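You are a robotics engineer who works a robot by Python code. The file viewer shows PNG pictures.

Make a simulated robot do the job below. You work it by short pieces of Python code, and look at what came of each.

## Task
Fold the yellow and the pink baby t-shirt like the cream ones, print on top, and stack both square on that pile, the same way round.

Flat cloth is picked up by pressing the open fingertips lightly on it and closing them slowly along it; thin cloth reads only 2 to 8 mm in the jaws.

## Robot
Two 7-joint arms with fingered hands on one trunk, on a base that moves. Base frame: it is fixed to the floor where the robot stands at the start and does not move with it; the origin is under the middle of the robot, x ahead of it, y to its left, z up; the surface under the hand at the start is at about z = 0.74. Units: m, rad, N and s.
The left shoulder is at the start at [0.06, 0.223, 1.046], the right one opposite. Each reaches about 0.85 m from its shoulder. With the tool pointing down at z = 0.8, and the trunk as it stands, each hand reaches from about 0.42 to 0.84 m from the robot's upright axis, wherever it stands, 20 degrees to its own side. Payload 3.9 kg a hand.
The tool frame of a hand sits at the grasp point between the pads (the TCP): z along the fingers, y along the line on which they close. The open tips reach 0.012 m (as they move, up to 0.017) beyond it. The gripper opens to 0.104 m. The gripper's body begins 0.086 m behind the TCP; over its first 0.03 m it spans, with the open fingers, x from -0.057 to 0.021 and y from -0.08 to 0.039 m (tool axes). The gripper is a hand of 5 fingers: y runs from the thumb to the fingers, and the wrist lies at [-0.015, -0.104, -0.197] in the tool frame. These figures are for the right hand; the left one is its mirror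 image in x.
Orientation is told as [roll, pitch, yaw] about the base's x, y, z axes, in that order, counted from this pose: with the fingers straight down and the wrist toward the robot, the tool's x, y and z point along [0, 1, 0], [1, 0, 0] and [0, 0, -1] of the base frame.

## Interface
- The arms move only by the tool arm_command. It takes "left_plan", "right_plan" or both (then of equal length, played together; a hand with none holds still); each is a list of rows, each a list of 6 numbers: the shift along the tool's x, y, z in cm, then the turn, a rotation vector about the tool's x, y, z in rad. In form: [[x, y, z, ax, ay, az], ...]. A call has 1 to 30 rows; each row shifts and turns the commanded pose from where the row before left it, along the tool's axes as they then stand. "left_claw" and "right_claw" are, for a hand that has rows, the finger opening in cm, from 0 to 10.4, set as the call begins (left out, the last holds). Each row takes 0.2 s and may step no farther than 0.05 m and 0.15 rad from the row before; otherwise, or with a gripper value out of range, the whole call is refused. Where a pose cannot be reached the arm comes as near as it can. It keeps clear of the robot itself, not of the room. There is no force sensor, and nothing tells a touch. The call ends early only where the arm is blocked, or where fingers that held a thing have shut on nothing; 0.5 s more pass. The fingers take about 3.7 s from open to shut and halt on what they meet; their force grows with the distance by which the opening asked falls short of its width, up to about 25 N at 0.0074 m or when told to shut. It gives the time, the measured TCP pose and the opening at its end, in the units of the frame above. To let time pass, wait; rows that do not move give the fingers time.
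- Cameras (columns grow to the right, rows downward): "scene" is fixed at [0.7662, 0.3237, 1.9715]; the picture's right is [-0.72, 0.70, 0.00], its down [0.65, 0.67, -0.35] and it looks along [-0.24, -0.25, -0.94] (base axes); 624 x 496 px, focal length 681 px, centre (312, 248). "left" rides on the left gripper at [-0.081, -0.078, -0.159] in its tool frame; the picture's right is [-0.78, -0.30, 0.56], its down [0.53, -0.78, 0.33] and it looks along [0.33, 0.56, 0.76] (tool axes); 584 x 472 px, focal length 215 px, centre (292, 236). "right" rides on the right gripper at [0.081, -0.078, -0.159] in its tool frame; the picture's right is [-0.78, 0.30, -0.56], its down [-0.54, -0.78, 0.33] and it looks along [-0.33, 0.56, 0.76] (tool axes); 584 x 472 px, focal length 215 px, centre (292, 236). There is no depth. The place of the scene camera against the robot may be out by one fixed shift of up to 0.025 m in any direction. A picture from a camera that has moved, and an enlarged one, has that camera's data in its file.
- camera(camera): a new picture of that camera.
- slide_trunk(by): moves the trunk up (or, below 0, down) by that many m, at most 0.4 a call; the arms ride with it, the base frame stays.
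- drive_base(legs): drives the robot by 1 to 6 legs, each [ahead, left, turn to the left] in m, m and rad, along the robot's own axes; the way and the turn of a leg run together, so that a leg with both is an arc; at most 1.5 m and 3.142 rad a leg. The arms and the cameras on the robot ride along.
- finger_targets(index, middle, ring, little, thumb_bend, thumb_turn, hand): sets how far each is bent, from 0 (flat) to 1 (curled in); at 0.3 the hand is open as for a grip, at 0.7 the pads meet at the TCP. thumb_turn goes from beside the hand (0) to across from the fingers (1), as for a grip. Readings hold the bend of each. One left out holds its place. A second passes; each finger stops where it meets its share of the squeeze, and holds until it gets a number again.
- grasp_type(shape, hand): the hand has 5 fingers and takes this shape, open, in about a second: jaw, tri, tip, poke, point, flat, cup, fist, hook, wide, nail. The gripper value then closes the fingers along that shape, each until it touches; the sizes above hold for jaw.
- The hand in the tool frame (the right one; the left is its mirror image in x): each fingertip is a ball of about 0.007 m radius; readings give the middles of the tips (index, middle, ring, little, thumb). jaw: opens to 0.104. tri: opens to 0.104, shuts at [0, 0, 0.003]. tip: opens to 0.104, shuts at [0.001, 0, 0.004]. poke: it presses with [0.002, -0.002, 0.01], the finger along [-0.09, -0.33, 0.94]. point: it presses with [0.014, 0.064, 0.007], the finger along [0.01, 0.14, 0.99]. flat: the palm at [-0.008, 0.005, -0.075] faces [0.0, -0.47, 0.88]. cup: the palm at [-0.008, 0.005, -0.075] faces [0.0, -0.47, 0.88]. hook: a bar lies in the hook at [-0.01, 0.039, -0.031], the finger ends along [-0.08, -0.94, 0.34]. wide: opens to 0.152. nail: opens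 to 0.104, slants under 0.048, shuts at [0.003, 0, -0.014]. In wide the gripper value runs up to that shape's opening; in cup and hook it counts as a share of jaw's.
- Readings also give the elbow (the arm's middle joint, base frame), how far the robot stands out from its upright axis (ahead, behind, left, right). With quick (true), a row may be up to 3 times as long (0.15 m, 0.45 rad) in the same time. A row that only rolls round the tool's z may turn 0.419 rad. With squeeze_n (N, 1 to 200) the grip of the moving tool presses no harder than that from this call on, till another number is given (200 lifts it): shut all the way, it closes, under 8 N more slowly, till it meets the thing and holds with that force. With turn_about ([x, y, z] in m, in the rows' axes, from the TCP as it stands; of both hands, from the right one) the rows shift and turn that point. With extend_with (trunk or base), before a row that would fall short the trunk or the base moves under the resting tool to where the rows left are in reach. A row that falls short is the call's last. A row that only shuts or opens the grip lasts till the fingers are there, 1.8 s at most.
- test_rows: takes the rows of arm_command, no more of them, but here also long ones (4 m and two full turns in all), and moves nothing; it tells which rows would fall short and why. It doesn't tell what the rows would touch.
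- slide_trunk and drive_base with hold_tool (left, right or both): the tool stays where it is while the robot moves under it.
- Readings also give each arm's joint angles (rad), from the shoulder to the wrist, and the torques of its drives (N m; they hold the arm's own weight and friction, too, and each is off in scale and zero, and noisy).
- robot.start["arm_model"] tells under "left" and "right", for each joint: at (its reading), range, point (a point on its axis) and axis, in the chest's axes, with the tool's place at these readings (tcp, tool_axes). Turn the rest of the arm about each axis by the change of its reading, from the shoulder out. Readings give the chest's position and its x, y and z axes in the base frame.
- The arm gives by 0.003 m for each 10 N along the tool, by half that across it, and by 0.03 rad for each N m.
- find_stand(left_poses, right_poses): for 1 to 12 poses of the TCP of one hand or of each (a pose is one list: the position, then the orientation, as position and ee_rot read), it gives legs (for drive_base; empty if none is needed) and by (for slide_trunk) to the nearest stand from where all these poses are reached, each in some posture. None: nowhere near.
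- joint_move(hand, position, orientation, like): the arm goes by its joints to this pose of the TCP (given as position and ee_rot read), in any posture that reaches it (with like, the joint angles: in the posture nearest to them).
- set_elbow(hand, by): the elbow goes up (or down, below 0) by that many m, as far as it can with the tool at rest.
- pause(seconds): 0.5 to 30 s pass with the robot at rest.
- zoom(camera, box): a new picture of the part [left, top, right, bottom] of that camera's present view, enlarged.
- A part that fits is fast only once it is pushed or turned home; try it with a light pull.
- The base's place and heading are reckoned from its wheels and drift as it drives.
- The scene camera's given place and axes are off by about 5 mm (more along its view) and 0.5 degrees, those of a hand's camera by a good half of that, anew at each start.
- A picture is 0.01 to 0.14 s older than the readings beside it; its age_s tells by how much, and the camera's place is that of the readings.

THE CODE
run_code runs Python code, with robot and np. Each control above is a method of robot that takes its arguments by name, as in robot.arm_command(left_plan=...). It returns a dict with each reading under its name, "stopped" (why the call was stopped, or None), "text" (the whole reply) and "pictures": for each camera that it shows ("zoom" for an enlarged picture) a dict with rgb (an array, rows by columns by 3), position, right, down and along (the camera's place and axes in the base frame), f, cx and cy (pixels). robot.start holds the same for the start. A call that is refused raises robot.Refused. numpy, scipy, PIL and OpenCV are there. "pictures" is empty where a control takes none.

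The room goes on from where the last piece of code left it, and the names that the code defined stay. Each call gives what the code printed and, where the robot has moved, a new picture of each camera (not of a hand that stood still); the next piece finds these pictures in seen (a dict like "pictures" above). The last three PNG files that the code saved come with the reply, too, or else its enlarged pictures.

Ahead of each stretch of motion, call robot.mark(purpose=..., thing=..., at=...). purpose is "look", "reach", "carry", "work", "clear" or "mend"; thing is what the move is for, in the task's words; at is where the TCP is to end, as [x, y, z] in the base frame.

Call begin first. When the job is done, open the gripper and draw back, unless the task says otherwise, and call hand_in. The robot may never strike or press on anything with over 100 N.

Request:
begin()

```text
The code runs in /workdir/runs/start0.
t: 0.0
left_position: [0.5405, 0.2325, 0.9634]
left_ee_rot: [0.0, 0.002, 0.0]
left_grip_width: 0.1037
left_shape: jaw
left_bend: [0.3, 0.3, 0.3, 0.3, 0.3, 0.97]
left_fingertips: [[-0.0057, 0.0587, 0.0029], [0.011, 0.0593, 0.0039], [0.0272, 0.0598, 0.0001], [0.0431, 0.0568, -0.0195], [0.0005, -0.0589, 0.0024]]
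left_joint angles: [1.52, 0.855, -0.883, 1.927, 1.061, -1.71, 0.841]
left_joint torques: [15.06, 2.9, 7.33, 0.77, -0.42, 0.78, -0.04]
left_elbow: [0.283, 0.46, 1.008]
right_position: [0.4542, -0.204, 1.0294]
right_ee_rot: [0.0, 0.002, 0.0]
right_grip_width: 0.1037
right_shape: jaw
right_bend: [0.3, 0.3, 0.3, 0.3, 0.3, 0.97]
right_fingertips: [[0.007, 0.0588, 0.0027], [-0.0106, 0.0594, 0.004], [-0.0275, 0.0592, 0.0003], [-0.0429, 0.0568, -0.0187], [-0.0003, -0.0589, 0.0011]]
right_joint angles: [2.025, 0.96, -1.232, 2.129, -1.73, 1.709, -2.019]
right_joint torques: [10.96, -0.63, 5.04, -1.86, -0.59, -0.39, 0.02]
right_elbow: [0.253, -0.481, 1.109]
trunk travel left (down, up): [-0.171, 0.221]
robot x, y, heading: [-0.0, -0.0025, -0.004]
stands out: [0.62, 0.42, 0.54, 0.55]
chest position: [0.0221, -0.0, 1.0523]
chest axes: [[0.9846, 0.0, -0.1746], [0.0, 1.0, 0.0], [0.1746, 0.0, 0.9846]]
at 0 s; pictures: scene, right, left
```

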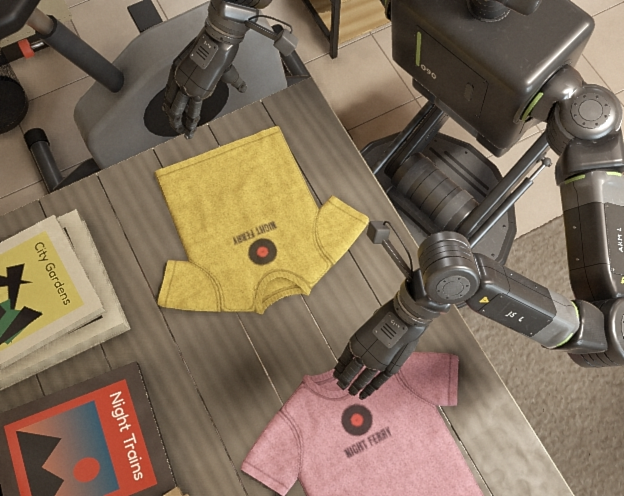

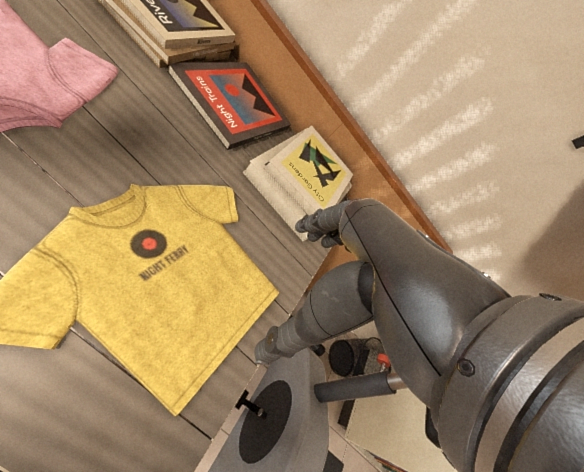

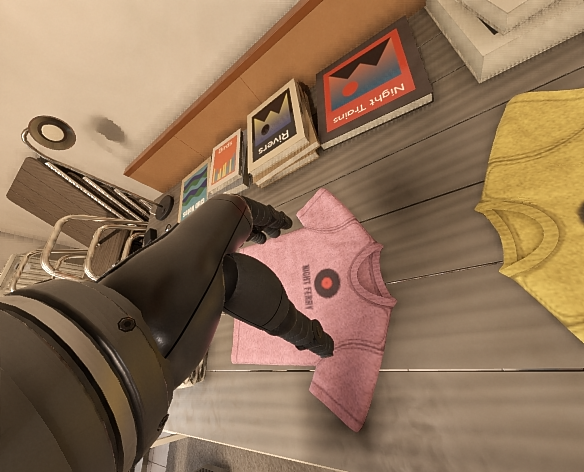

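```python
import numpy as np, cv2, json
from PIL import Image
print(robot.start.keys())
for k,v in robot.start['pictures'].items():
    print(k,{a:(b if a!='rgb' else b.shape) for a,b in v.items()})
print(robot.start['arm_model'])
z=robot.zoom(camera='left',box=[120,280,300,472])
Image.fromarray(z['pictures']['zoom']['rgb']).save('z1.png')
print({a:(b if a!='rgb' else b.shape) for a,b in z['pictures']['zoom'].items()})
z=robot.zoom(camera='scene',box=[130,100,400,340])
Image.fromarray(z['pictures']['zoom']['rgb']).save('z2.png')
z=robot.zoom(camera='scene',box=[220,300,520,496])
Image.fromarray(z['pictures']['zoom']['rgb']).save('z3.png')
```

```text
dict_keys(['stopped', 'text', 't', 'left_position', 'left_ee_rot', 'left_grip_width', 'left_shape', 'left_bend', 'left_fingertips', 'left_joint angles', 'left_joint torques', 'left_elbow', 'right_position', 'right_ee_rot', 'right_grip_width', 'right_shape', 'right_bend', 'right_fingertips', 'right_joint angles', 'right_joint torques', 'right_elbow', 'trunk travel left (down, up)', 'robot x, y, heading', 'stands out', 'chest position', 'chest axes', 'pictures', 'arm_model'])
scene {'position': array([0.7662, 0.3237, 1.9715]), 'right': array([-0.7173,  0.6968,  0.    ]), 'down': array([ 0.6525,  0.6717, -0.3508]), 'along': array([-0.2444, -0.2516, -0.9365]), 'f': 680.7, 'cx': 312.0, 'cy': 248.0, 'age_s': 0.105, 'rgb': (496, 624, 3)}
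right {'position': array([ 0.3761, -0.1229,  1.1892]), 'right': array([ 0.2969, -0.7765,  0.5558]), 'down': array([-0.7767, -0.5349, -0.3325]), 'along': array([ 0.5555, -0.333 , -0.7619]), 'f': 215.3, 'cx': 292.0, 'cy': 236.0, 'age_s': 0.039, 'rgb': (472, 584, 3)}
left {'position': array([0.4627, 0.1509, 1.1233]), 'right': array([-0.2962, -0.7754, -0.5577]), 'down': array([-0.777 ,  0.5351, -0.3315]), 'along': array([ 0.5555,  0.3352, -0.761 ]), 'f': 215.3, 'cx': 292.0, 'cy': 236.0, 'age_s': 0.024, 'rgb': (472, 584, 3)}
{'left': {'at': [1.51931, 0.85539, -0.88383, 1.92649, 1.06029, -1.7099, 0.8416], 'range': [[-1.15192, 2.96706], [-0.40143, 2.56563], [-2.56563, 2.56563], [0.03491, 2.51327], [-2.86234, 2.86234], [-2.00713, 2.00713], [-3.00197, 3.00197]], 'point': [[0.0379, 0.1535, 0.0004], [0.0379, 0.223, 0.0004], [0.1023, 0.2972, -0.0028], [0.2648, 0.4602, 0.0018], [0.3151, 0.3993, 0.0613], [0.3866, 0.2475, 0.1802], [0.4268, 0.2475, 0.1427]], 'axis': [[0.0, -1.0, 0.0], [0.0495, 0.0, 0.9988], [-0.6551, -0.7548, 0.0325], [0.4398, -0.4159, -0.796], [-0.3477, 0.7383, -0.5779], [-0.5077, -0.6664, -0.546], [-0.7324, 0.0001, 0.6808]], 'slides': [False, False, False, False, False, False, False], 'tcp': [0.5239, 0.2325, 0.0043], 'tool_axes': [[-0.0001, 1.0, -0.0003], [0.9845, 0.0002, 0.1752], [0.1752, -0.0003, -0.9845]]}, 'right': {'at': [2.02493, 0.96063, -1.23273, 2.13, -1.7291, 1.70833, -2.01917], 'range': [[-1.15192, 2.96706], [-0.40143, 2.56563], [-2.56563, 2.56563], [0.03491, 2.51327], [-2.86234, 2.86234], [-2.00713, 2.00713], [-3.00197, 3.00197]], 'point': [[0.038, -0.1536, 0.0004], [0.038, -0.2231, 0.0004], [0.0885, -0.3036, 0.0252], [0.2174, -0.4808, 0.0958], [0.2505, -0.4025, 0.1462], [0.2899, -0.2189, 0.23], [0.3302, -0.2189, 0.1925]], 'axis': [[0.0, -1.0, 0.0], [0.4404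, 0.0, -0.8978], [0.5144, -0.8196, 0.2523], [-0.6595, -0.19, 0.7273], [0.1917, 0.893, 0.4072], [-0.6138, 0.4328, -0.6602], [0.7323, -0.0003, -0.681]], 'slides': [False, False, False, False, False, False, False], 'tcp': [0.4273, -0.204, 0.054], 'tool_axes': [[-0.0003, 1.0, -0.0008], [0.9846, 0.0004, 0.175], [0.175, -0.0007, -0.9846]]}}
{'position': array([0.4627, 0.1509, 1.1233]), 'right': array([-0.2962, -0.7754, -0.5577]), 'down': array([-0.777 ,  0.5351, -0.3315]), 'along': array([ 0.5555,  0.3352, -0.761 ]), 'f': 529.2, 'cx': 493.6, 'cy': -108.2, 'age_s': 0.024, 'rgb': (472, 584, 3)}
at 0 s; pictures: z1.png, z2.png, z3.png
```

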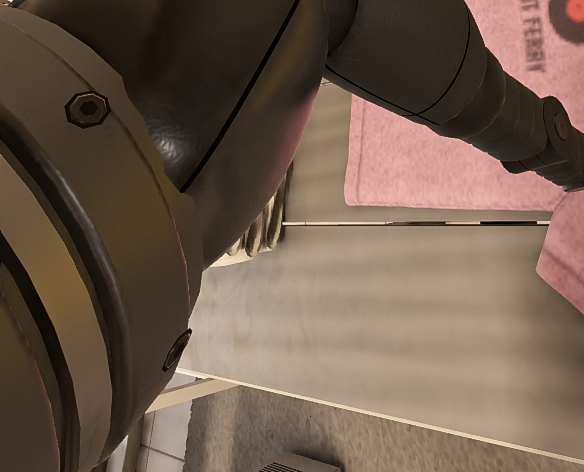

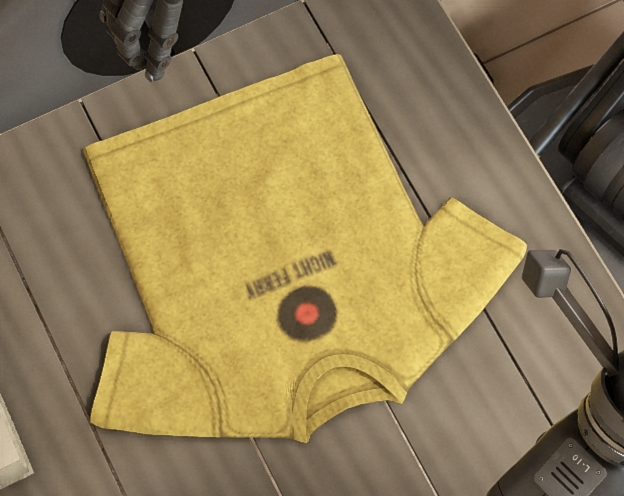

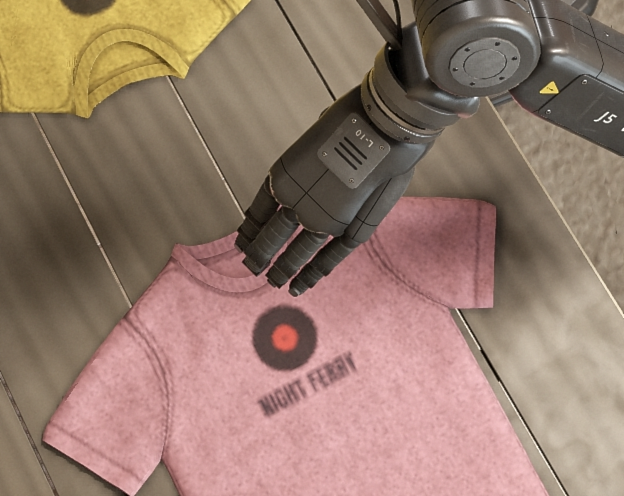

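```python
from scipy.spatial.transform import Rotation as Rot
ZT=0.74
def ray(p,u,v):
    d=p['along']+p['right']*(u-p['cx'])/p['f']+p['down']*(v-p['cy'])/p['f']
    return d/np.linalg.norm(d)
def hit(p,u,v,z=None):
    z=ZT if z is None else z
    d=ray(p,u,v); o=np.array(p['position']); return o+d*(z-o[2])/d[2]
def proj(p,X):
    X=np.asarray(X,float)-p['position']
    a=X@p['along']; return np.stack([p['cx']+p['f']*(X@p['right'])/a, p['cy']+p['f']*(X@p['down'])/a],-1)
def ortho(p,x0,x1,y0,y1,z=None,s=1000,grid=0.05,name=None):
    # picture: up = +x, left=+y
    z=ZT if z is None else z
    H=int((x1-x0)*s);W=int((y1-y0)*s)
    xs=x1-(np.arange(H)+.5)/s; ys=y1-(np.arange(W)+.5)/s
    X=np.stack(np.broadcast_arrays(xs[:,None],ys[None,:],z),-1)
    uv=proj(p,X); a=(X-p['position'])@p['along']
    uv[a<0.01]=-100
    im=cv2.remap(np.ascontiguousarray(p['rgb']),(uv[...,0]-.5).astype('f4'),(uv[...,1]-.5).astype('f4'),cv2.INTER_CUBIC)
    if grid:
        ov=im.copy()
        for x in np.arange(np.ceil(x0/grid)*grid,x1,grid):
            r=int((x1-x)*s); cv2.line(ov,(0,r),(W,r),(0,255,255),1)
        for y in np.arange(np.ceil(y0/grid)*grid,y1,grid):
            c=int((y1-y)*s); cv2.line(ov,(c,0),(c,H),(0,255,255),1)
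        im=cv2.addWeighted(im,.75,ov,.25,0)
        for x in np.arange(np.ceil(x0/grid)*grid,x1,grid):
            r=int((x1-x)*s); cv2.putText(im,'%.2f'%x,(0,r-2),0,.35,(255,255,255),1)
        for y in np.arange(np.ceil(y0/grid)*grid,y1,grid):
            c=int((y1-y)*s); cv2.putText(im,'%.2f'%y,(c+1,10),0,.35,(255,255,255),1)
    if name: Image.fromarray(im).save(name)
    return im
P0=robot.start['pictures']
ortho(P0['scene'],0.1,1.0,-0.45,0.65,name='o1.png')
ortho(P0['left'],0.1,1.0,-0.1,1.2,name='o2.png',s=800)
ortho(P0['right'],0.1,1.0,-0.45,0.65,name='o3.png')
```

```text
at 0 s; pictures: o1.png, o2.png, o3.png
```

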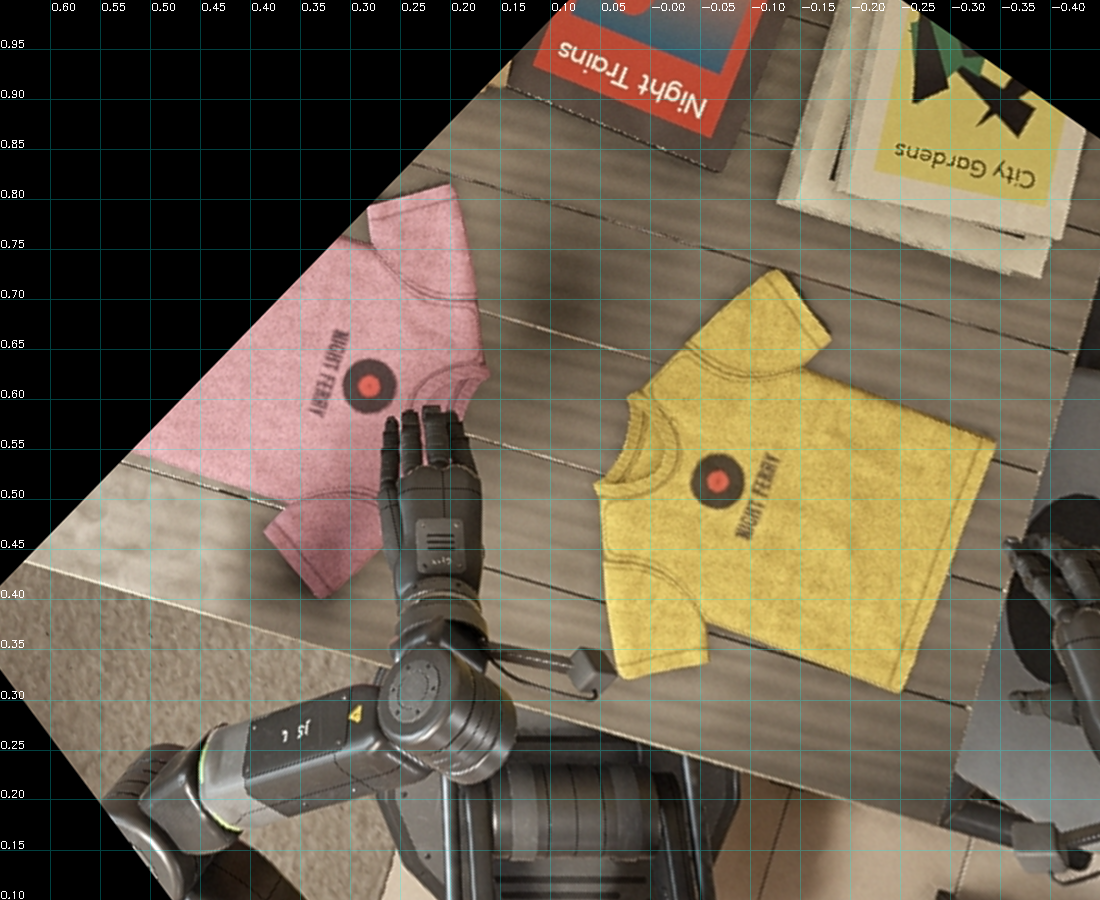

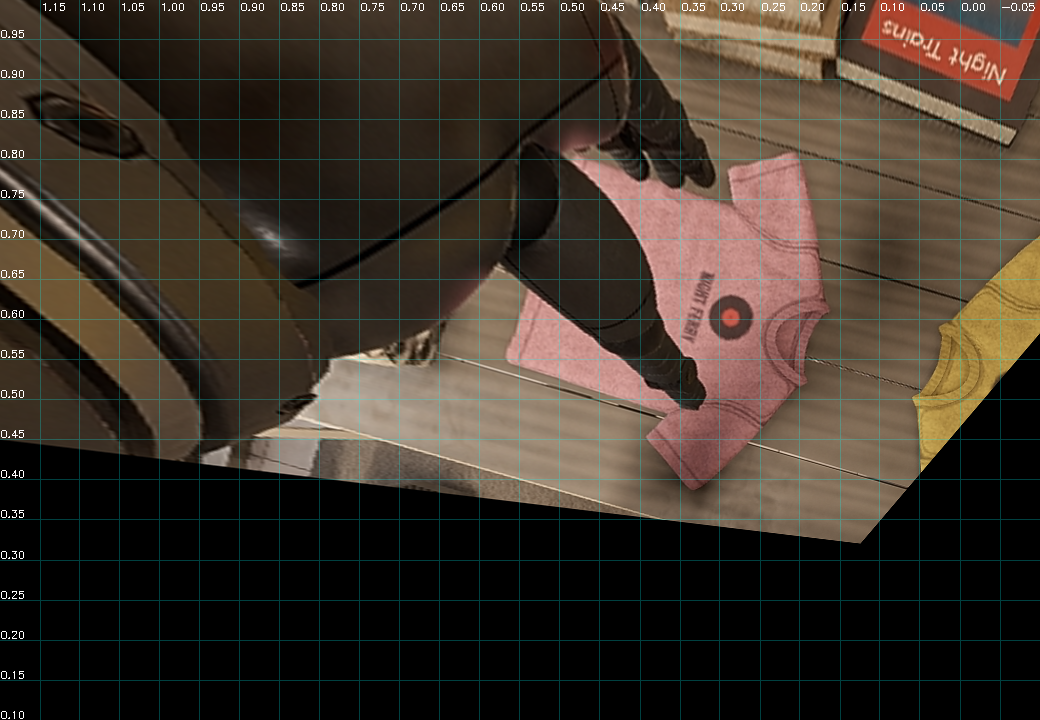

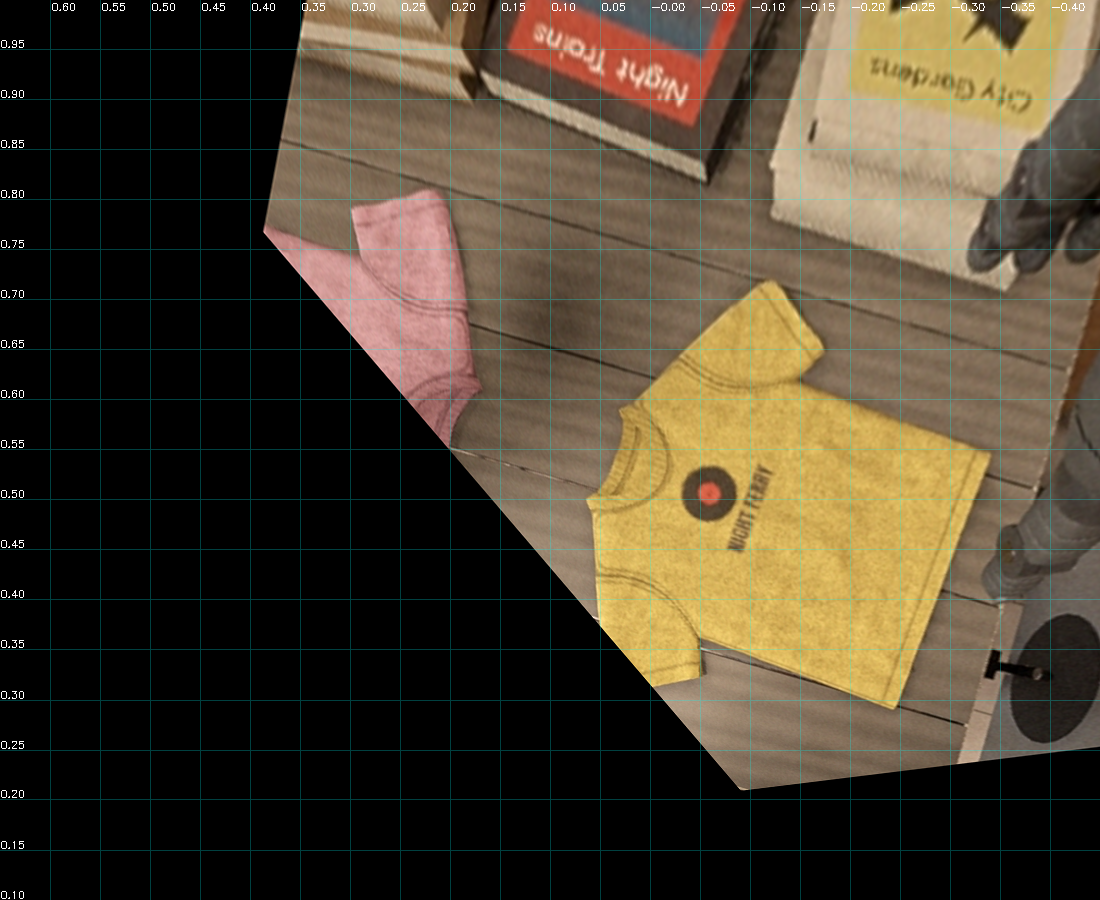

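```python
R0=np.array([[0,1,0],[1,0,0],[0,0,-1.]]).T
def Rm(rpy): return Rot.from_euler('xyz',rpy).as_matrix()@R0
def rpy_of(R): return Rot.from_matrix(R@R0.T).as_euler('xyz')
CAM={'left':dict(p=np.array([-0.081,-0.078,-0.159])), 'right':dict(p=np.array([0.081,-0.078,-0.159]))}
for h in CAM:
    R=Rm(robot.start[h+'_ee_rot']); p=P0[h]
    CAM[h]['p']=R.T@(p['position']-np.array(robot.start[h+'_position']))
    for k in ('right','down','along'): CAM[h][k]=R.T@p[k]
print(CAM)
def camat(h,pos,R):
    return dict(position=np.array(pos)+R@CAM[h]['p'],right=R@CAM[h]['right'],down=R@CAM[h]['down'],along=R@CAM[h]['along'],f=215.3,cx=292.,cy=236.)
ST=dict(robot.start)
def pose(h): return np.array(ST[h+'_position'],float), Rm(ST[h+'_ee_rot'])
def rows_from(p0,Rr0,poses):
    rows=[];p=np.array(p0,float);R=Rr0
    for q,Q in poses:
        rows.append(list(100*R.T@(q-p))+list(Rot.from_matrix(R.T@Q).as_rotvec()));p=np.array(q,float);R=Q
    return [[float(x) for x in r] for r in rows]
def lin(p0,Ra,p1,Rb,n=None,step=0.04,ast=0.12,ease=False):
    p0=np.array(p0,float);p1=np.array(p1,float)
    rv=Rot.from_matrix(Ra.T@Rb).as_rotvec()
    if n is None:
        n=max(1,int(np.ceil(max(np.linalg.norm(p1-p0)/step,np.linalg.norm(rv)/ast)*(1.3 if ease else 1))))
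    out=[]
    for i in range(1,n+1):
        t=i/n
        if ease: t=0.5*t+0.5*(3*t*t-2*t**3)
        out.append((p0+(p1-p0)*t,Ra@Rot.from_rotvec(rv*t).as_matrix()))
    return out
pile=np.array([[0.55,0.66,0.78],[0.75,0.62,0.78],[0.80,0.8,0.78],[0.6,0.85,0.78]])
for pos,rp in [([0.56,0.5,1.02],[0,0,0.5]),([0.58,0.55,1.02],[0,0,0.8]),([0.55,0.5,1.0],[0,0,1.0]),([0.56,0.6,1.0],[0,0,0.7])]:
    c=camat('left',pos,Rm(rp)); print(pos,rp,c['position'].round(2),proj(c,pile).round().tolist())
p,R=pose('left')
rows=rows_from(p,R,lin(p,R,[0.56,0.6,1.0],Rm([0,0,0.9]),ease=True))
print(robot.test_rows(left_plan=rows)['text'])
```

```text
{'left': {'p': array([-0.0816    , -0.07811964, -0.15974408]), 'right': array([-0.7754    , -0.29508401,  0.55829128]), 'down': array([ 0.5351    , -0.77633545,  0.33305334]), 'along': array([0.3352    , 0.55702089, 0.75988748])}, 'right': {'p': array([ 0.0811    , -0.07841944, -0.15964348]), 'right': array([-0.7765    ,  0.29578781, -0.55639269]), 'down': array([-0.5349    , -0.77603345,  0.33405273]), 'along': array([-0.333     ,  0.55702269,  0.76078748])}}
[0.56, 0.5, 1.02] [0, 0, 0.5] [0.53 0.39 1.18] [[294.0, 302.0], [317.0, 215.0], [263.0, 208.0], [238.0, 278.0]]
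[0.58, 0.55, 1.02] [0, 0, 0.8] [0.58 0.44 1.18] [[313.0, 297.0], [362.0, 210.0], [302.0, 185.0], [261.0, 252.0]]
[0.55, 0.5, 1.0] [0, 0, 1.0] [0.58 0.39 1.16] [[301.0, 260.0], [362.0, 183.0], [311.0, 152.0], [262.0, 213.0]]
[0.56, 0.6, 1.0] [0, 0, 0.7] [0.55 0.49 1.16] [[333.0, 298.0], [377.0, 199.0], [306.0, 182.0], [268.0, 256.0]]
every row is in reach
left fingertips at the last pose, as now bent (base frame): [[0.6, 0.642, 0.998], [0.587, 0.653, 0.997], [0.574, 0.664, 1.001], [0.561, 0.671, 1.02], [0.522, 0.554, 0.999]]
at 0 s; pictures: scene
```

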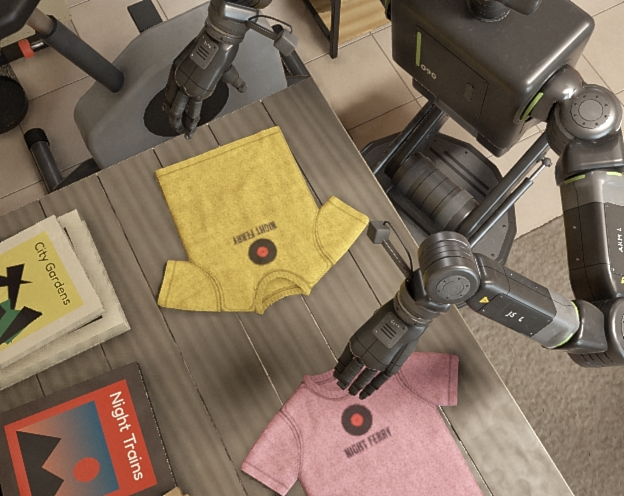

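```python
def upd(r):
    for k,v in r.items():
        if k not in('pictures',): ST[k]=v
    return r
def brief(r=None):
    r=r or ST
    print('t',r['t'],'stop',r.get('stopped'))
    for h in('left','right'):
        print(h,r[h+'_position'],r[h+'_ee_rot'],'w',r[h+'_grip_width'],'elb',r[h+'_elbow'])
p,R=pose('left')
tgt=[0.58,0.62,1.0]
rows=rows_from(p,R,lin(p,R,tgt,Rm([0,0,0.9]),ease=True))
robot.mark(purpose='look',thing='pile of cream t-shirts',at=tgt)
r=upd(robot.arm_command(left_plan=rows)); print(r['text'])
```

```text
t: 3.9
left_position: [0.5794, 0.6202, 1.0011]
left_ee_rot: [-0.002, 0.004, 0.902]
left_grip_width: 0.1037
left_shape: jaw
left_bend: [0.3, 0.3, 0.3, 0.3, 0.3, 0.97]
left_fingertips: [[-0.0057, 0.0587, 0.0029], [0.011, 0.0593, 0.0039], [0.0272, 0.0598, 0.0001], [0.0431, 0.0568, -0.0195], [0.0005, -0.0589, 0.0024]]
left_joint angles: [1.71, 1.03, -0.881, 1.023, 0.737, -1.614, 0.648]
left_joint torques: [15.36, 1.81, 5.64, 3.4, -0.34, 0.7, -0.05]
left_elbow: [0.242, 0.496, 1.052]
right_position: [0.4541, -0.2029, 1.0296]
right_ee_rot: [-0.002, 0.002, 0.0]
right_grip_width: 0.1037
right_shape: jaw
right_bend: [0.3, 0.3, 0.3, 0.3, 0.3, 0.97]
right_fingertips: [[0.007, 0.0588, 0.0027], [-0.0106, 0.0594, 0.004], [-0.0275, 0.0592, 0.0003], [-0.0429, 0.0568, -0.0187], [-0.0003, -0.0589, 0.0011]]
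right_joint angles: [2.026, 0.96, -1.232, 2.129, -1.728, 1.71, -2.019]
right_joint torques: [11.01, -0.8, 4.81, -1.9, -0.57, -0.36, 0.01]
right_elbow: [0.253, -0.481, 1.108]
left joints allow a turn about the tool's z of: [1.222, -0.873]
trunk travel left (down, up): [-0.171, 0.221]
robot x, y, heading: [-0.0, -0.0025, -0.004]
stands out: [0.63, 0.42, 0.7, 0.55]
chest position: [0.0222, 0.001, 1.0518]
chest axes: [[0.9845, -0.0002, -0.1753], [0.0, 1.0, -0.001], [0.1753, 0.0009, 0.9845]]
at 4 s; pictures: scene, left
```

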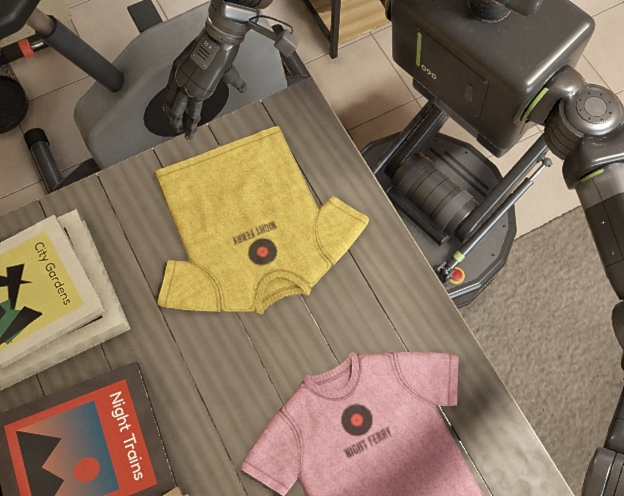

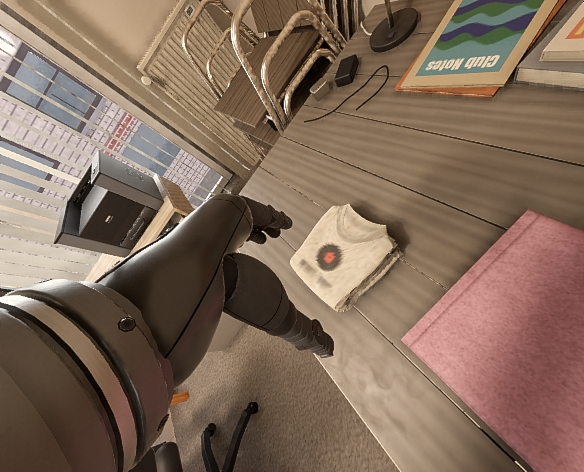

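```python
def zoom(cam,box,name=None):
    z=robot.zoom(camera=cam,box=[int(b) for b in box])['pictures']['zoom']
    if name: Image.fromarray(z['rgb']).save(name)
    return z
PL1=seen['left']; PS1=seen['scene']
zp=zoom('left',[275,192,425,322],'z1.png')
zp2=zoom('left',[320,235,420,320],'z2.png')
ortho(zp,0.48,0.82,0.6,0.94,z=0.775,s=2500,grid=0.02,name='o1.png');
```

```text
at 4 s; pictures: z1.png, z2.png, o1.png
```

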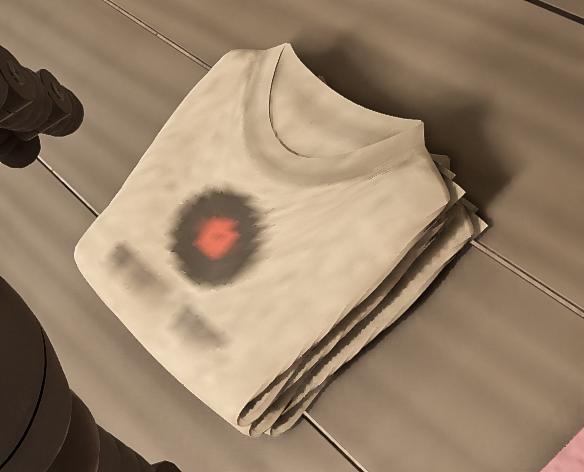

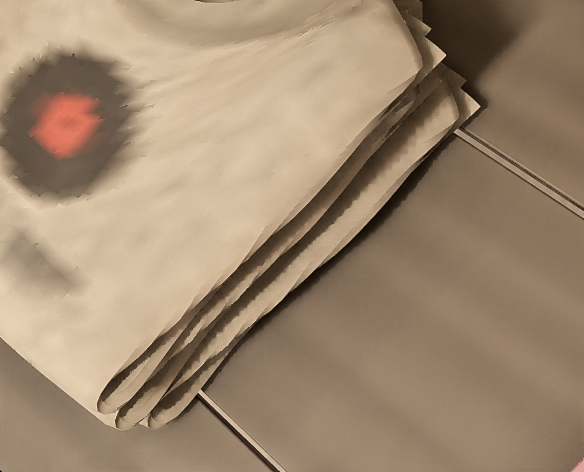

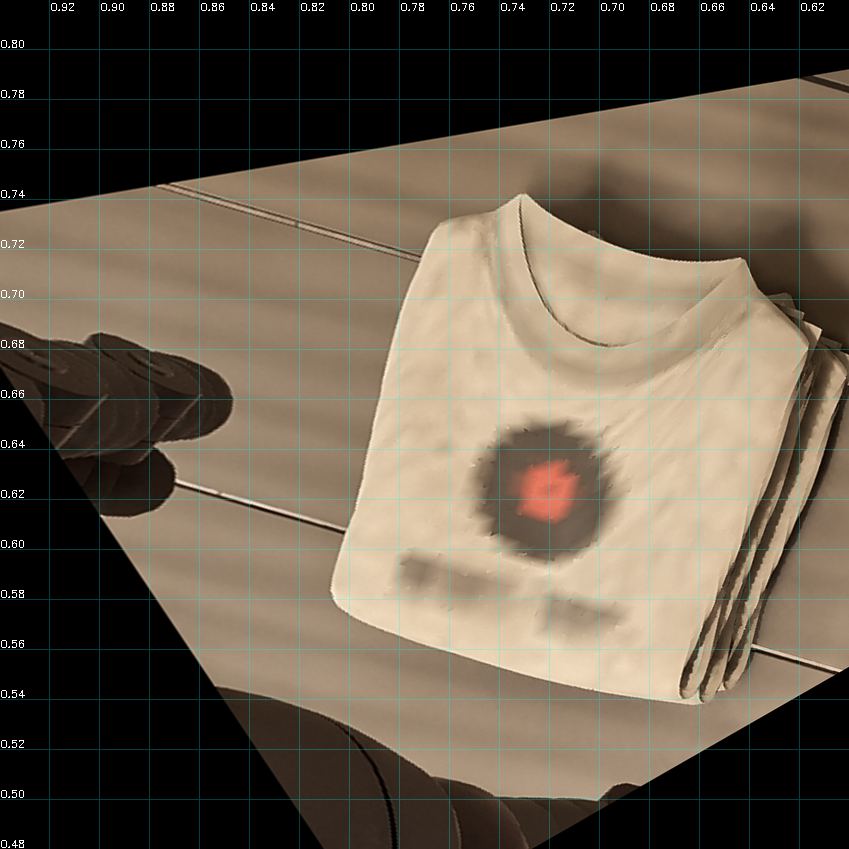

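```python
import time
ZS_y=zoom('scene',[145,115,385,325])
ZR_y=zoom('right',[0,170,300,425])
ZL_p=zoom('left',[384,190,584,472],'z1.png')
ortho(ZS_y,0.26,0.78,-0.40,0.12,z=0.745,s=1800,grid=0.02,name='o1.png')
ortho(ZR_y,0.26,0.78,-0.40,0.12,z=0.745,s=1800,grid=0.02,name='o2.png');
```

```text
at 4 s; pictures: z1.png, o1.png, o2.png
```

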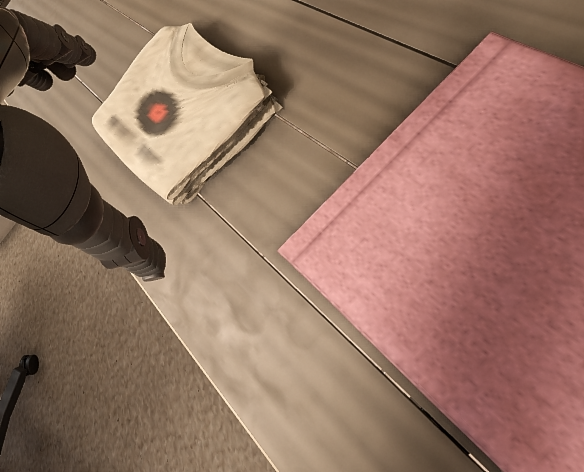

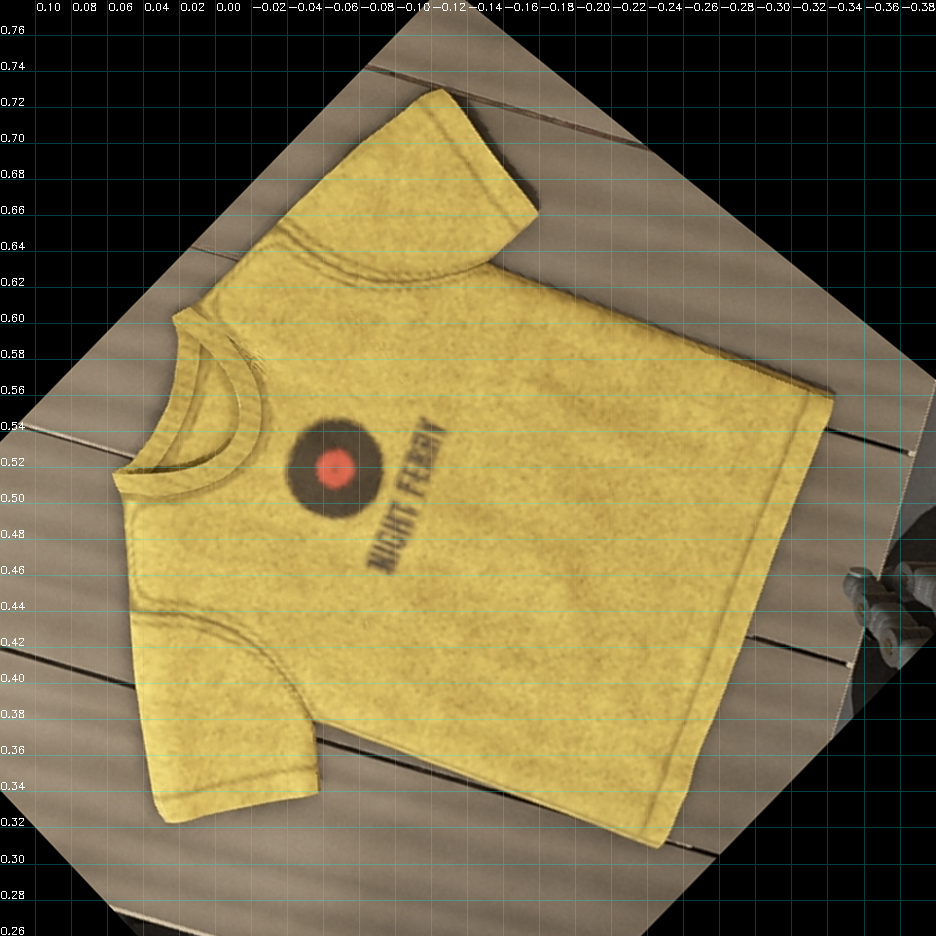

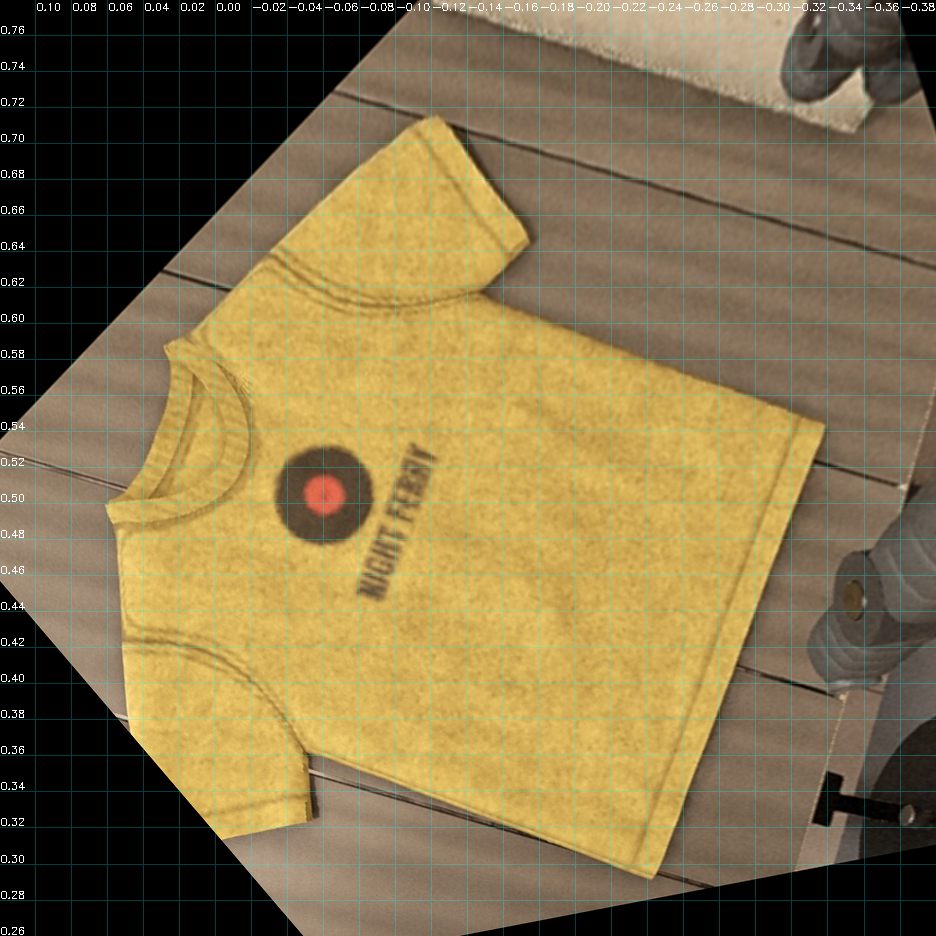

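```python
def tri(obs):
    A=np.zeros((3,3));b=np.zeros(3)
    for p,(u,v) in obs:
        d=ray(p,u,v);M=np.eye(3)-np.outer(d,d);A+=M;b+=M@p['position']
    X=np.linalg.solve(A,b)
    return X,[np.round(proj(p,X)-np.array(uv),1).tolist() for p,uv in obs]
def omatch(pa,pb,c,half=0.025,z=0.745,srch=0.03,s=2000):
    a=ortho(pa,c[0]-half,c[0]+half,c[1]-half,c[1]+half,z=z,s=s,grid=0)
    H=half+srch
    b=ortho(pb,c[0]-H,c[0]+H,c[1]-H,c[1]+H,z=z,s=s,grid=0)
    res=cv2.matchTemplate(b,a,cv2.TM_CCOEFF_NORMED); _,m,_,l=cv2.minMaxLoc(res)
    d=np.array([srch-l[1]/s,srch-l[0]/s])
    A=np.array([c[0],c[1],z]);B=A+np.r_[d,0]
    return proj(pa,A),proj(pb,B),m,d
for nm,pa,pb,cs in [('L0-R',P0['left'],ZR_y,[(0.50,0.055),(0.585,0.025),(0.54,0.0),(0.635,-0.03)]),('L0-R0',P0['left'],P0['right'],[(0.80,0.21),(0.785,0.285),(0.61,0.18),(0.69,0.2)]),('L0-L1',P0['left'],ZL_p,[(0.545,0.56)]),('R-S',ZR_y,ZS_y,[(0.5,-0.06),(0.705,-0.12),(0.645,-0.168),(0.54,-0.33),(0.30,-0.24),(0.36,-0.05),(0.5,0.055)]),('L0-S',P0['left'],PS1,[(0.6,0.287),(0.80,0.21),(0.40,0.335),(0.45,0.385),(0.5,0.055)])]:
    for c in cs:
        ua,ub,m,d=omatch(pa,pb,c)
        X,e=tri([(pa,ua),(pb,ub)])
        print(nm,c,round(m,2),d.round(4),X.round(4),e)
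```

```text
L0-R (0.5, 0.055) 0.91 [-0.0025  0.001 ] [0.4987 0.0555 0.7455] [[0.5, 1.0], [1.6, -0.9]]
L0-R (0.585, 0.025) 0.92 [-0.002   0.0005] [0.584  0.0254 0.7451] [[0.3, 0.6], [0.8, -0.6]]
L0-R (0.54, 0.0) 0.53 [-0.002  0.004] [0.5376 0.0024 0.7499] [[0.5, 1.0], [1.3, -0.9]]
L0-R (0.635, -0.03) 0.96 [-0.0025  0.001 ] [ 0.6334 -0.0292  0.7457] [[0.3, 0.7], [0.8, -0.7]]
L0-R0 (0.8, 0.21) 0.96 [0.001  0.0055] [0.7923 0.2087 0.7539] [[-0.0, -0.0], [-0.0, 0.1]]
L0-R0 (0.785, 0.285) 0.82 [0.001  0.0055] [0.7772 0.2817 0.7543] [[-0.0, -0.0], [-0.0, 0.1]]
L0-R0 (0.61, 0.18) 0.93 [-0.001  0.003] [0.6074 0.1798 0.7497] [[0.2, 0.4], [0.4, -0.2]]
L0-R0 (0.69, 0.2) 0.96 [-0.0005  0.0045] [0.6849 0.1991 0.7525] [[0.1, 0.3], [0.2, -0.2]]
L0-L1 (0.545, 0.56) 0.79 [ 0.    -0.004] [0.5448 0.5559 0.7485] [[0.1, -0.4], [-0.5, 0.4]]
R-S (0.5, -0.06) 0.99 [ 0.0145 -0.0065] [ 0.5078 -0.0639  0.7357] [[8.6, -1.5], [8.9, 0.7]]
R-S (0.705, -0.12) 0.9 [ 0.0145 -0.0035] [ 0.7173 -0.1238  0.7322] [[3.4, 0.3], [5.2, 2.3]]
R-S (0.645, -0.168) 0.92 [ 0.0145 -0.004 ] [ 0.6567 -0.1736  0.73  ] [[3.5, 0.3], [5.0, 2.5]]
R-S (0.54, -0.33) 0.86 [ 0.0135 -0.005 ] [ 0.5494 -0.3441  0.7218] [[2.2, 0.5], [2.5, 2.5]]
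R-S (0.3, -0.24) 0.79 [ 0.017 -0.005] [ 0.3    -0.2541  0.713 ] [[9.3, -5.7], [8.7, 0.4]]
R-S (0.36, -0.05) 0.81 [ 0.018  -0.0045] [ 0.3673 -0.0531  0.7357] [[14.6, -7.1], [10.2, -2.6]]
R-S (0.5, 0.055) 0.82 [ 0.0155 -0.0045] [0.508  0.0534 0.7373] [[11.3, -1.6], [9.3, -1.0]]
L0-S (0.6, 0.287) 0.99 [ 0.0135 -0.004 ] [0.6082 0.2871 0.732 ] [[1.2, -2.7], [3.2, 0.4]]
L0-S (0.8, 0.21) 0.89 [ 0.01  -0.005] [0.8092 0.2078 0.7362] [[1.0, -1.3], [1.9, 1.2]]
L0-S (0.4, 0.335) 0.78 [ 0.014 -0.004] [0.4068 0.3327 0.7444] [[-0.6, -6.3], [3.3, -2.0]]
L0-S (0.45, 0.385) 0.62 [ 0.0155 -0.0025] [0.4567 0.3854 0.7384] [[0.3, -5.4], [3.8, -1.8]]
L0-S (0.5, 0.055) 0.92 [ 0.013 -0.003] [0.5042 0.0432 0.7015] [[0.6, -0.2], [0.2, 0.4]]
at 4 s; pictures: none, as the robot has not moved
```

```python
SOFF=np.array([-0.0145,0.0045,0])
def sc(p):
    q=dict(p); q['position']=np.array(p['position'])+SOFF; return q
ortho(sc(PS1),-0.9,1.1,-1.3,0.9,z=0.0,s=450,grid=0.2,name='o1.png')
ortho(PL1,-0.6,1.6,0.0,2.4,z=0.0,s=400,grid=0.2,name='o2.png')
zoom('right',[200,300,440,472],'z1.png')
AM=robot.start['arm_model']
def fk(h,q,full=False):
    m=AM[h];R=np.eye(3);t=np.zeros(3);pts=[];axs=[]
    for i in range(7):
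        a=np.array(m['axis'][i]);a=a/np.linalg.norm(a);p=np.array(m['point'][i])
        pts.append(R@p+t);axs.append(R@a)
        Ri=Rot.from_rotvec(a*(q[i]-m['at'][i])).as_matrix()
        t=R@(p-Ri@p)+t;R=R@Ri
    P=R@np.array(m['tcp'])+t;Q=R@np.array(m['tool_axes']).T
    return (P,Q,np.array(pts),np.array(axs)) if full else (P,Q)
def chest(): return np.array(ST['chest position']),np.array(ST['chest axes']).T
cp,cR=chest()
for h in('left','right'):
    P,Q=fk(h,ST[h+'_joint angles']);print(cp+cR@P,rpy_of(cR@Q),ST[h+'_position'],ST[h+'_ee_rot'])
def ik(h,P,Q,q0,it=60):
    m=AM[h];lo,hi=np.array(m['range']).T;q=np.array(q0,float);mid=(lo+hi)/2
    for k in range(it):
        p,R,pts,axs=fk(h,q,True)
        e=np.r_[P-p,0.3*Rot.from_matrix(Q@R.T).as_rotvec()]
        J=np.r_[np.cross(axs,p-pts).T,0.3*axs.T]
        Ji=J.T@np.linalg.inv(J@J.T+1e-4*np.eye(6))
        g=np.clip(0.35-(q-lo),0,None)-np.clip(0.35-(hi-q),0,None)
        dq=Ji@e+(np.eye(7)-Ji@J)@g*0.5
        q=np.clip(q+dq*min(1,0.3/max(1e-9,np.abs(dq).max())),lo+0.02,hi-0.02)
        if np.linalg.norm(e)<2e-4 and k>8: break
    return q,np.linalg.norm(e),min((q-lo).min(),(hi-q).min())
# reach table in robot-own frame
for h,s in(('left',1),('right',-1)):
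  if h=='right': break
  for z,pitch in((0.75,0),(1.16,0),(1.16,-0.6)):
    print(h,'z',z,'pitch',pitch)
    for yaw in(0.8,0,-0.8,-1.57):
        line=''
        for y in(0.15,-0.1):
            for x in(0.35,0.4,0.45,0.55,0.65,0.72,0.78):
                q,e,mg=ik(h,cR.T@(np.array([x,s*y,z])-cp),cR.T@Rm([0,pitch,s*yaw]),AM[h]['at'])
                line+=' %4.2f'%mg if e<0.002 else '  -- '
            line+=' |'
        print('%5.2f'%yaw,line)
```

```text
[0.5773724  0.62017778 1.00242714] [-0.00294235  0.00333154  0.90304772] [0.5794, 0.6202, 1.0011] [-0.002, 0.004, 0.902]
[ 0.45224283 -0.2031019   1.0308372 ] [-0.00174205  0.00053995 -0.0003494 ] [0.4541, -0.2029, 1.0296] [-0.002, 0.002, 0.0]
left z 0.75 pitch 0
 0.80  0.12 0.20 0.15 0.12 0.31 0.50  --  | 0.09 0.13 0.15 0.13  --   --   --  |
 0.00   --  0.10 0.26 0.60 0.75 0.75 0.34 | 0.10 0.18 0.26 0.40 0.26  --   --  |
-0.80  0.05 0.22 0.39 0.78 0.95 0.66  --  | 0.40 0.53 0.63 0.56 0.37  --   --  |
-1.57  0.31 0.49 0.69 0.67 0.56  --   --  | 0.57 0.67 0.63 0.48  --   --   --  |
left z 1.16 pitch 0
 0.80  0.02 0.05 0.11 0.15 0.07  --   --  | 0.03 0.04 0.05  --   --   --   --  |
 0.00  0.15 0.17 0.18 0.19 0.28  --   --  | 0.22 0.21 0.19 0.22  --   --   --  |
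-0.80  0.23 0.24 0.25 0.26 0.32  --   --  | 0.30 0.30 0.31 0.33  --   --   --  |
-1.57  0.20 0.18 0.15 0.07  --   --   --  | 0.33 0.32 0.30 0.13  --   --   --  |
left z 1.16 pitch -0.6
 0.80   --   --  0.06 0.18 0.03 0.25  --  |  --   --   --   --   --   --   --  |
 0.00  0.04 0.12 0.19 0.31 0.51 0.69 0.70 | 0.19 0.22 0.20 0.24 0.31 0.20  --  |
-0.80  0.17 0.29 0.42 0.75 0.83 0.83  --  | 0.31 0.42 0.55 0.61 0.51 0.37  --  |
-1.57  0.55 0.55 0.48 0.34  --   --   --  | 0.60 0.63 0.60 0.48  --   --   --  |
at 4 s; pictures: o1.png, o2.png, z1.png
```

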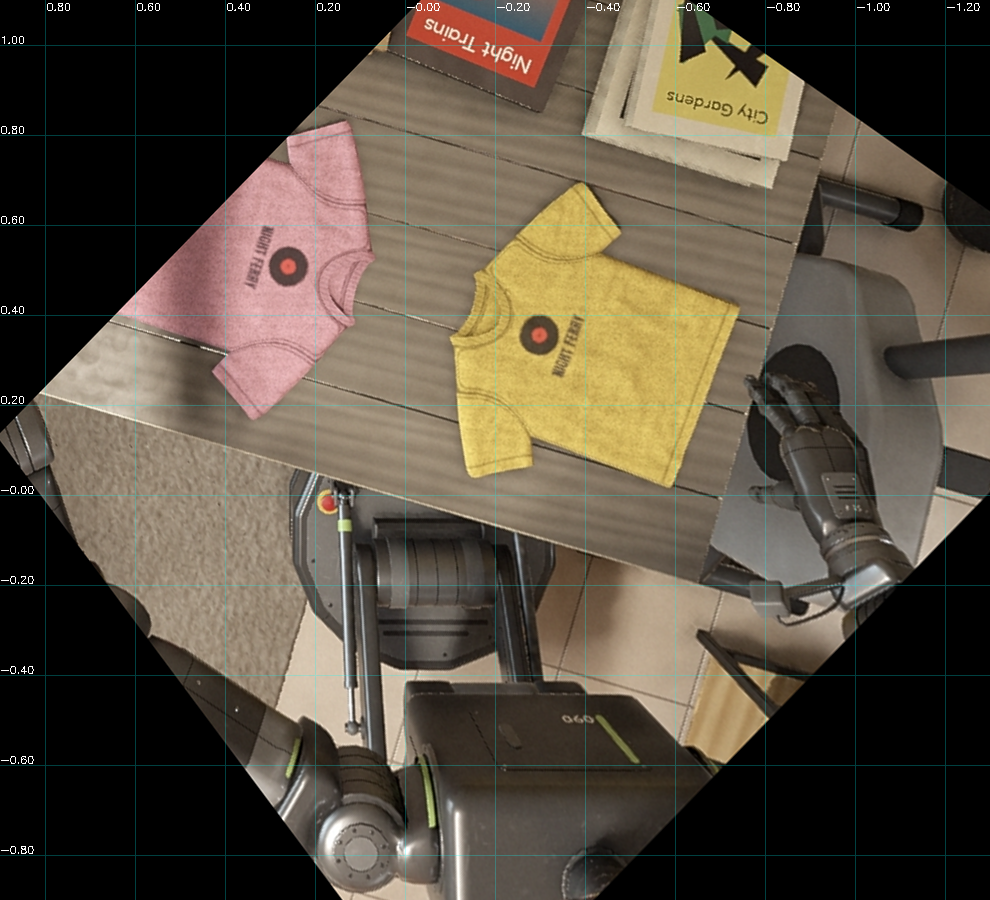

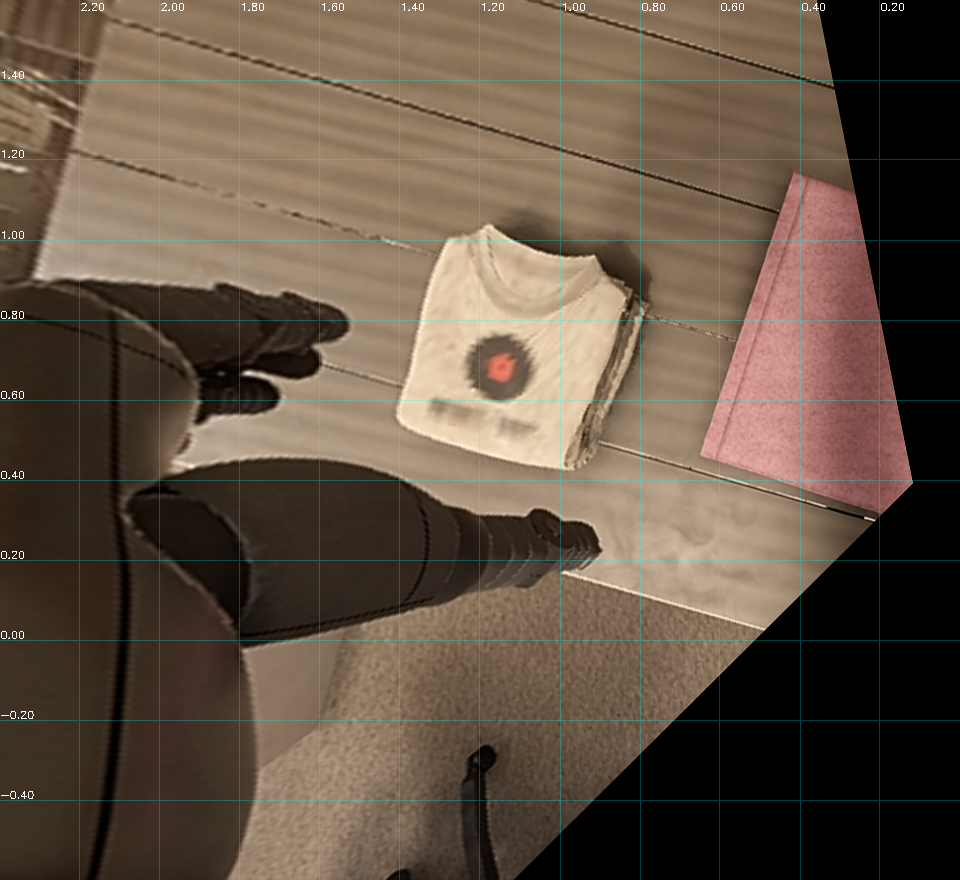

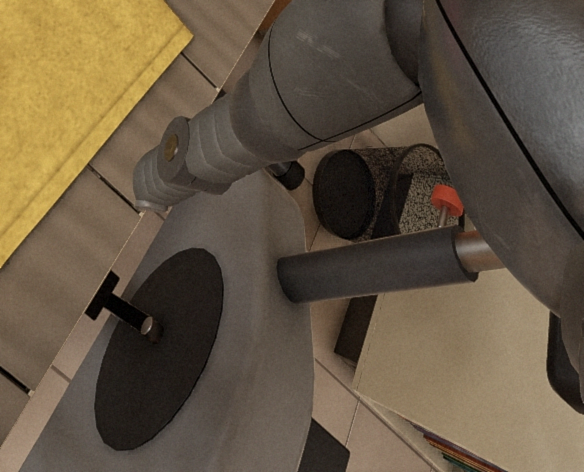

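```python
zr=zoom('right',[200,300,440,472]); zs=sc(zoom('scene',[0,0,240,190],'z1.png'))
zs2=sc(zoom('scene',[200,0,440,190],'z2.png'))
S1=sc(PS1)
print(tri([(S1,(26,48)),(zr,(447,200))]))
print(tri([(S1,(112,80)),(zr,(290,278))]))
print(tri([(S1,(147,22)),(zr,(325,440))]))
print([hit(S1,u,v,0).round(2) for u,v in[(335,57),(360,45),(385,30),(305,75)]])
```

```text
(array([ 0.54313947, -0.82440128,  0.67412474]), [[0.1, 0.9], [1.1, 1.0]])
(array([ 0.39805822, -0.8039199 ,  0.41918854]), [[0.4, 1.4], [1.9, 1.8]])
(array([ 0.25245498, -0.79028258,  0.54650113]), [[0.0, -0.1], [-0.1, -0.3]])
[array([-0.31, -0.65,  0.  ]), array([-0.41, -0.63,  0.  ]), array([-0.52, -0.61,  0.  ]), array([-0.19, -0.67,  0.  ])]
at 4 s; pictures: z1.png, z2.png
```

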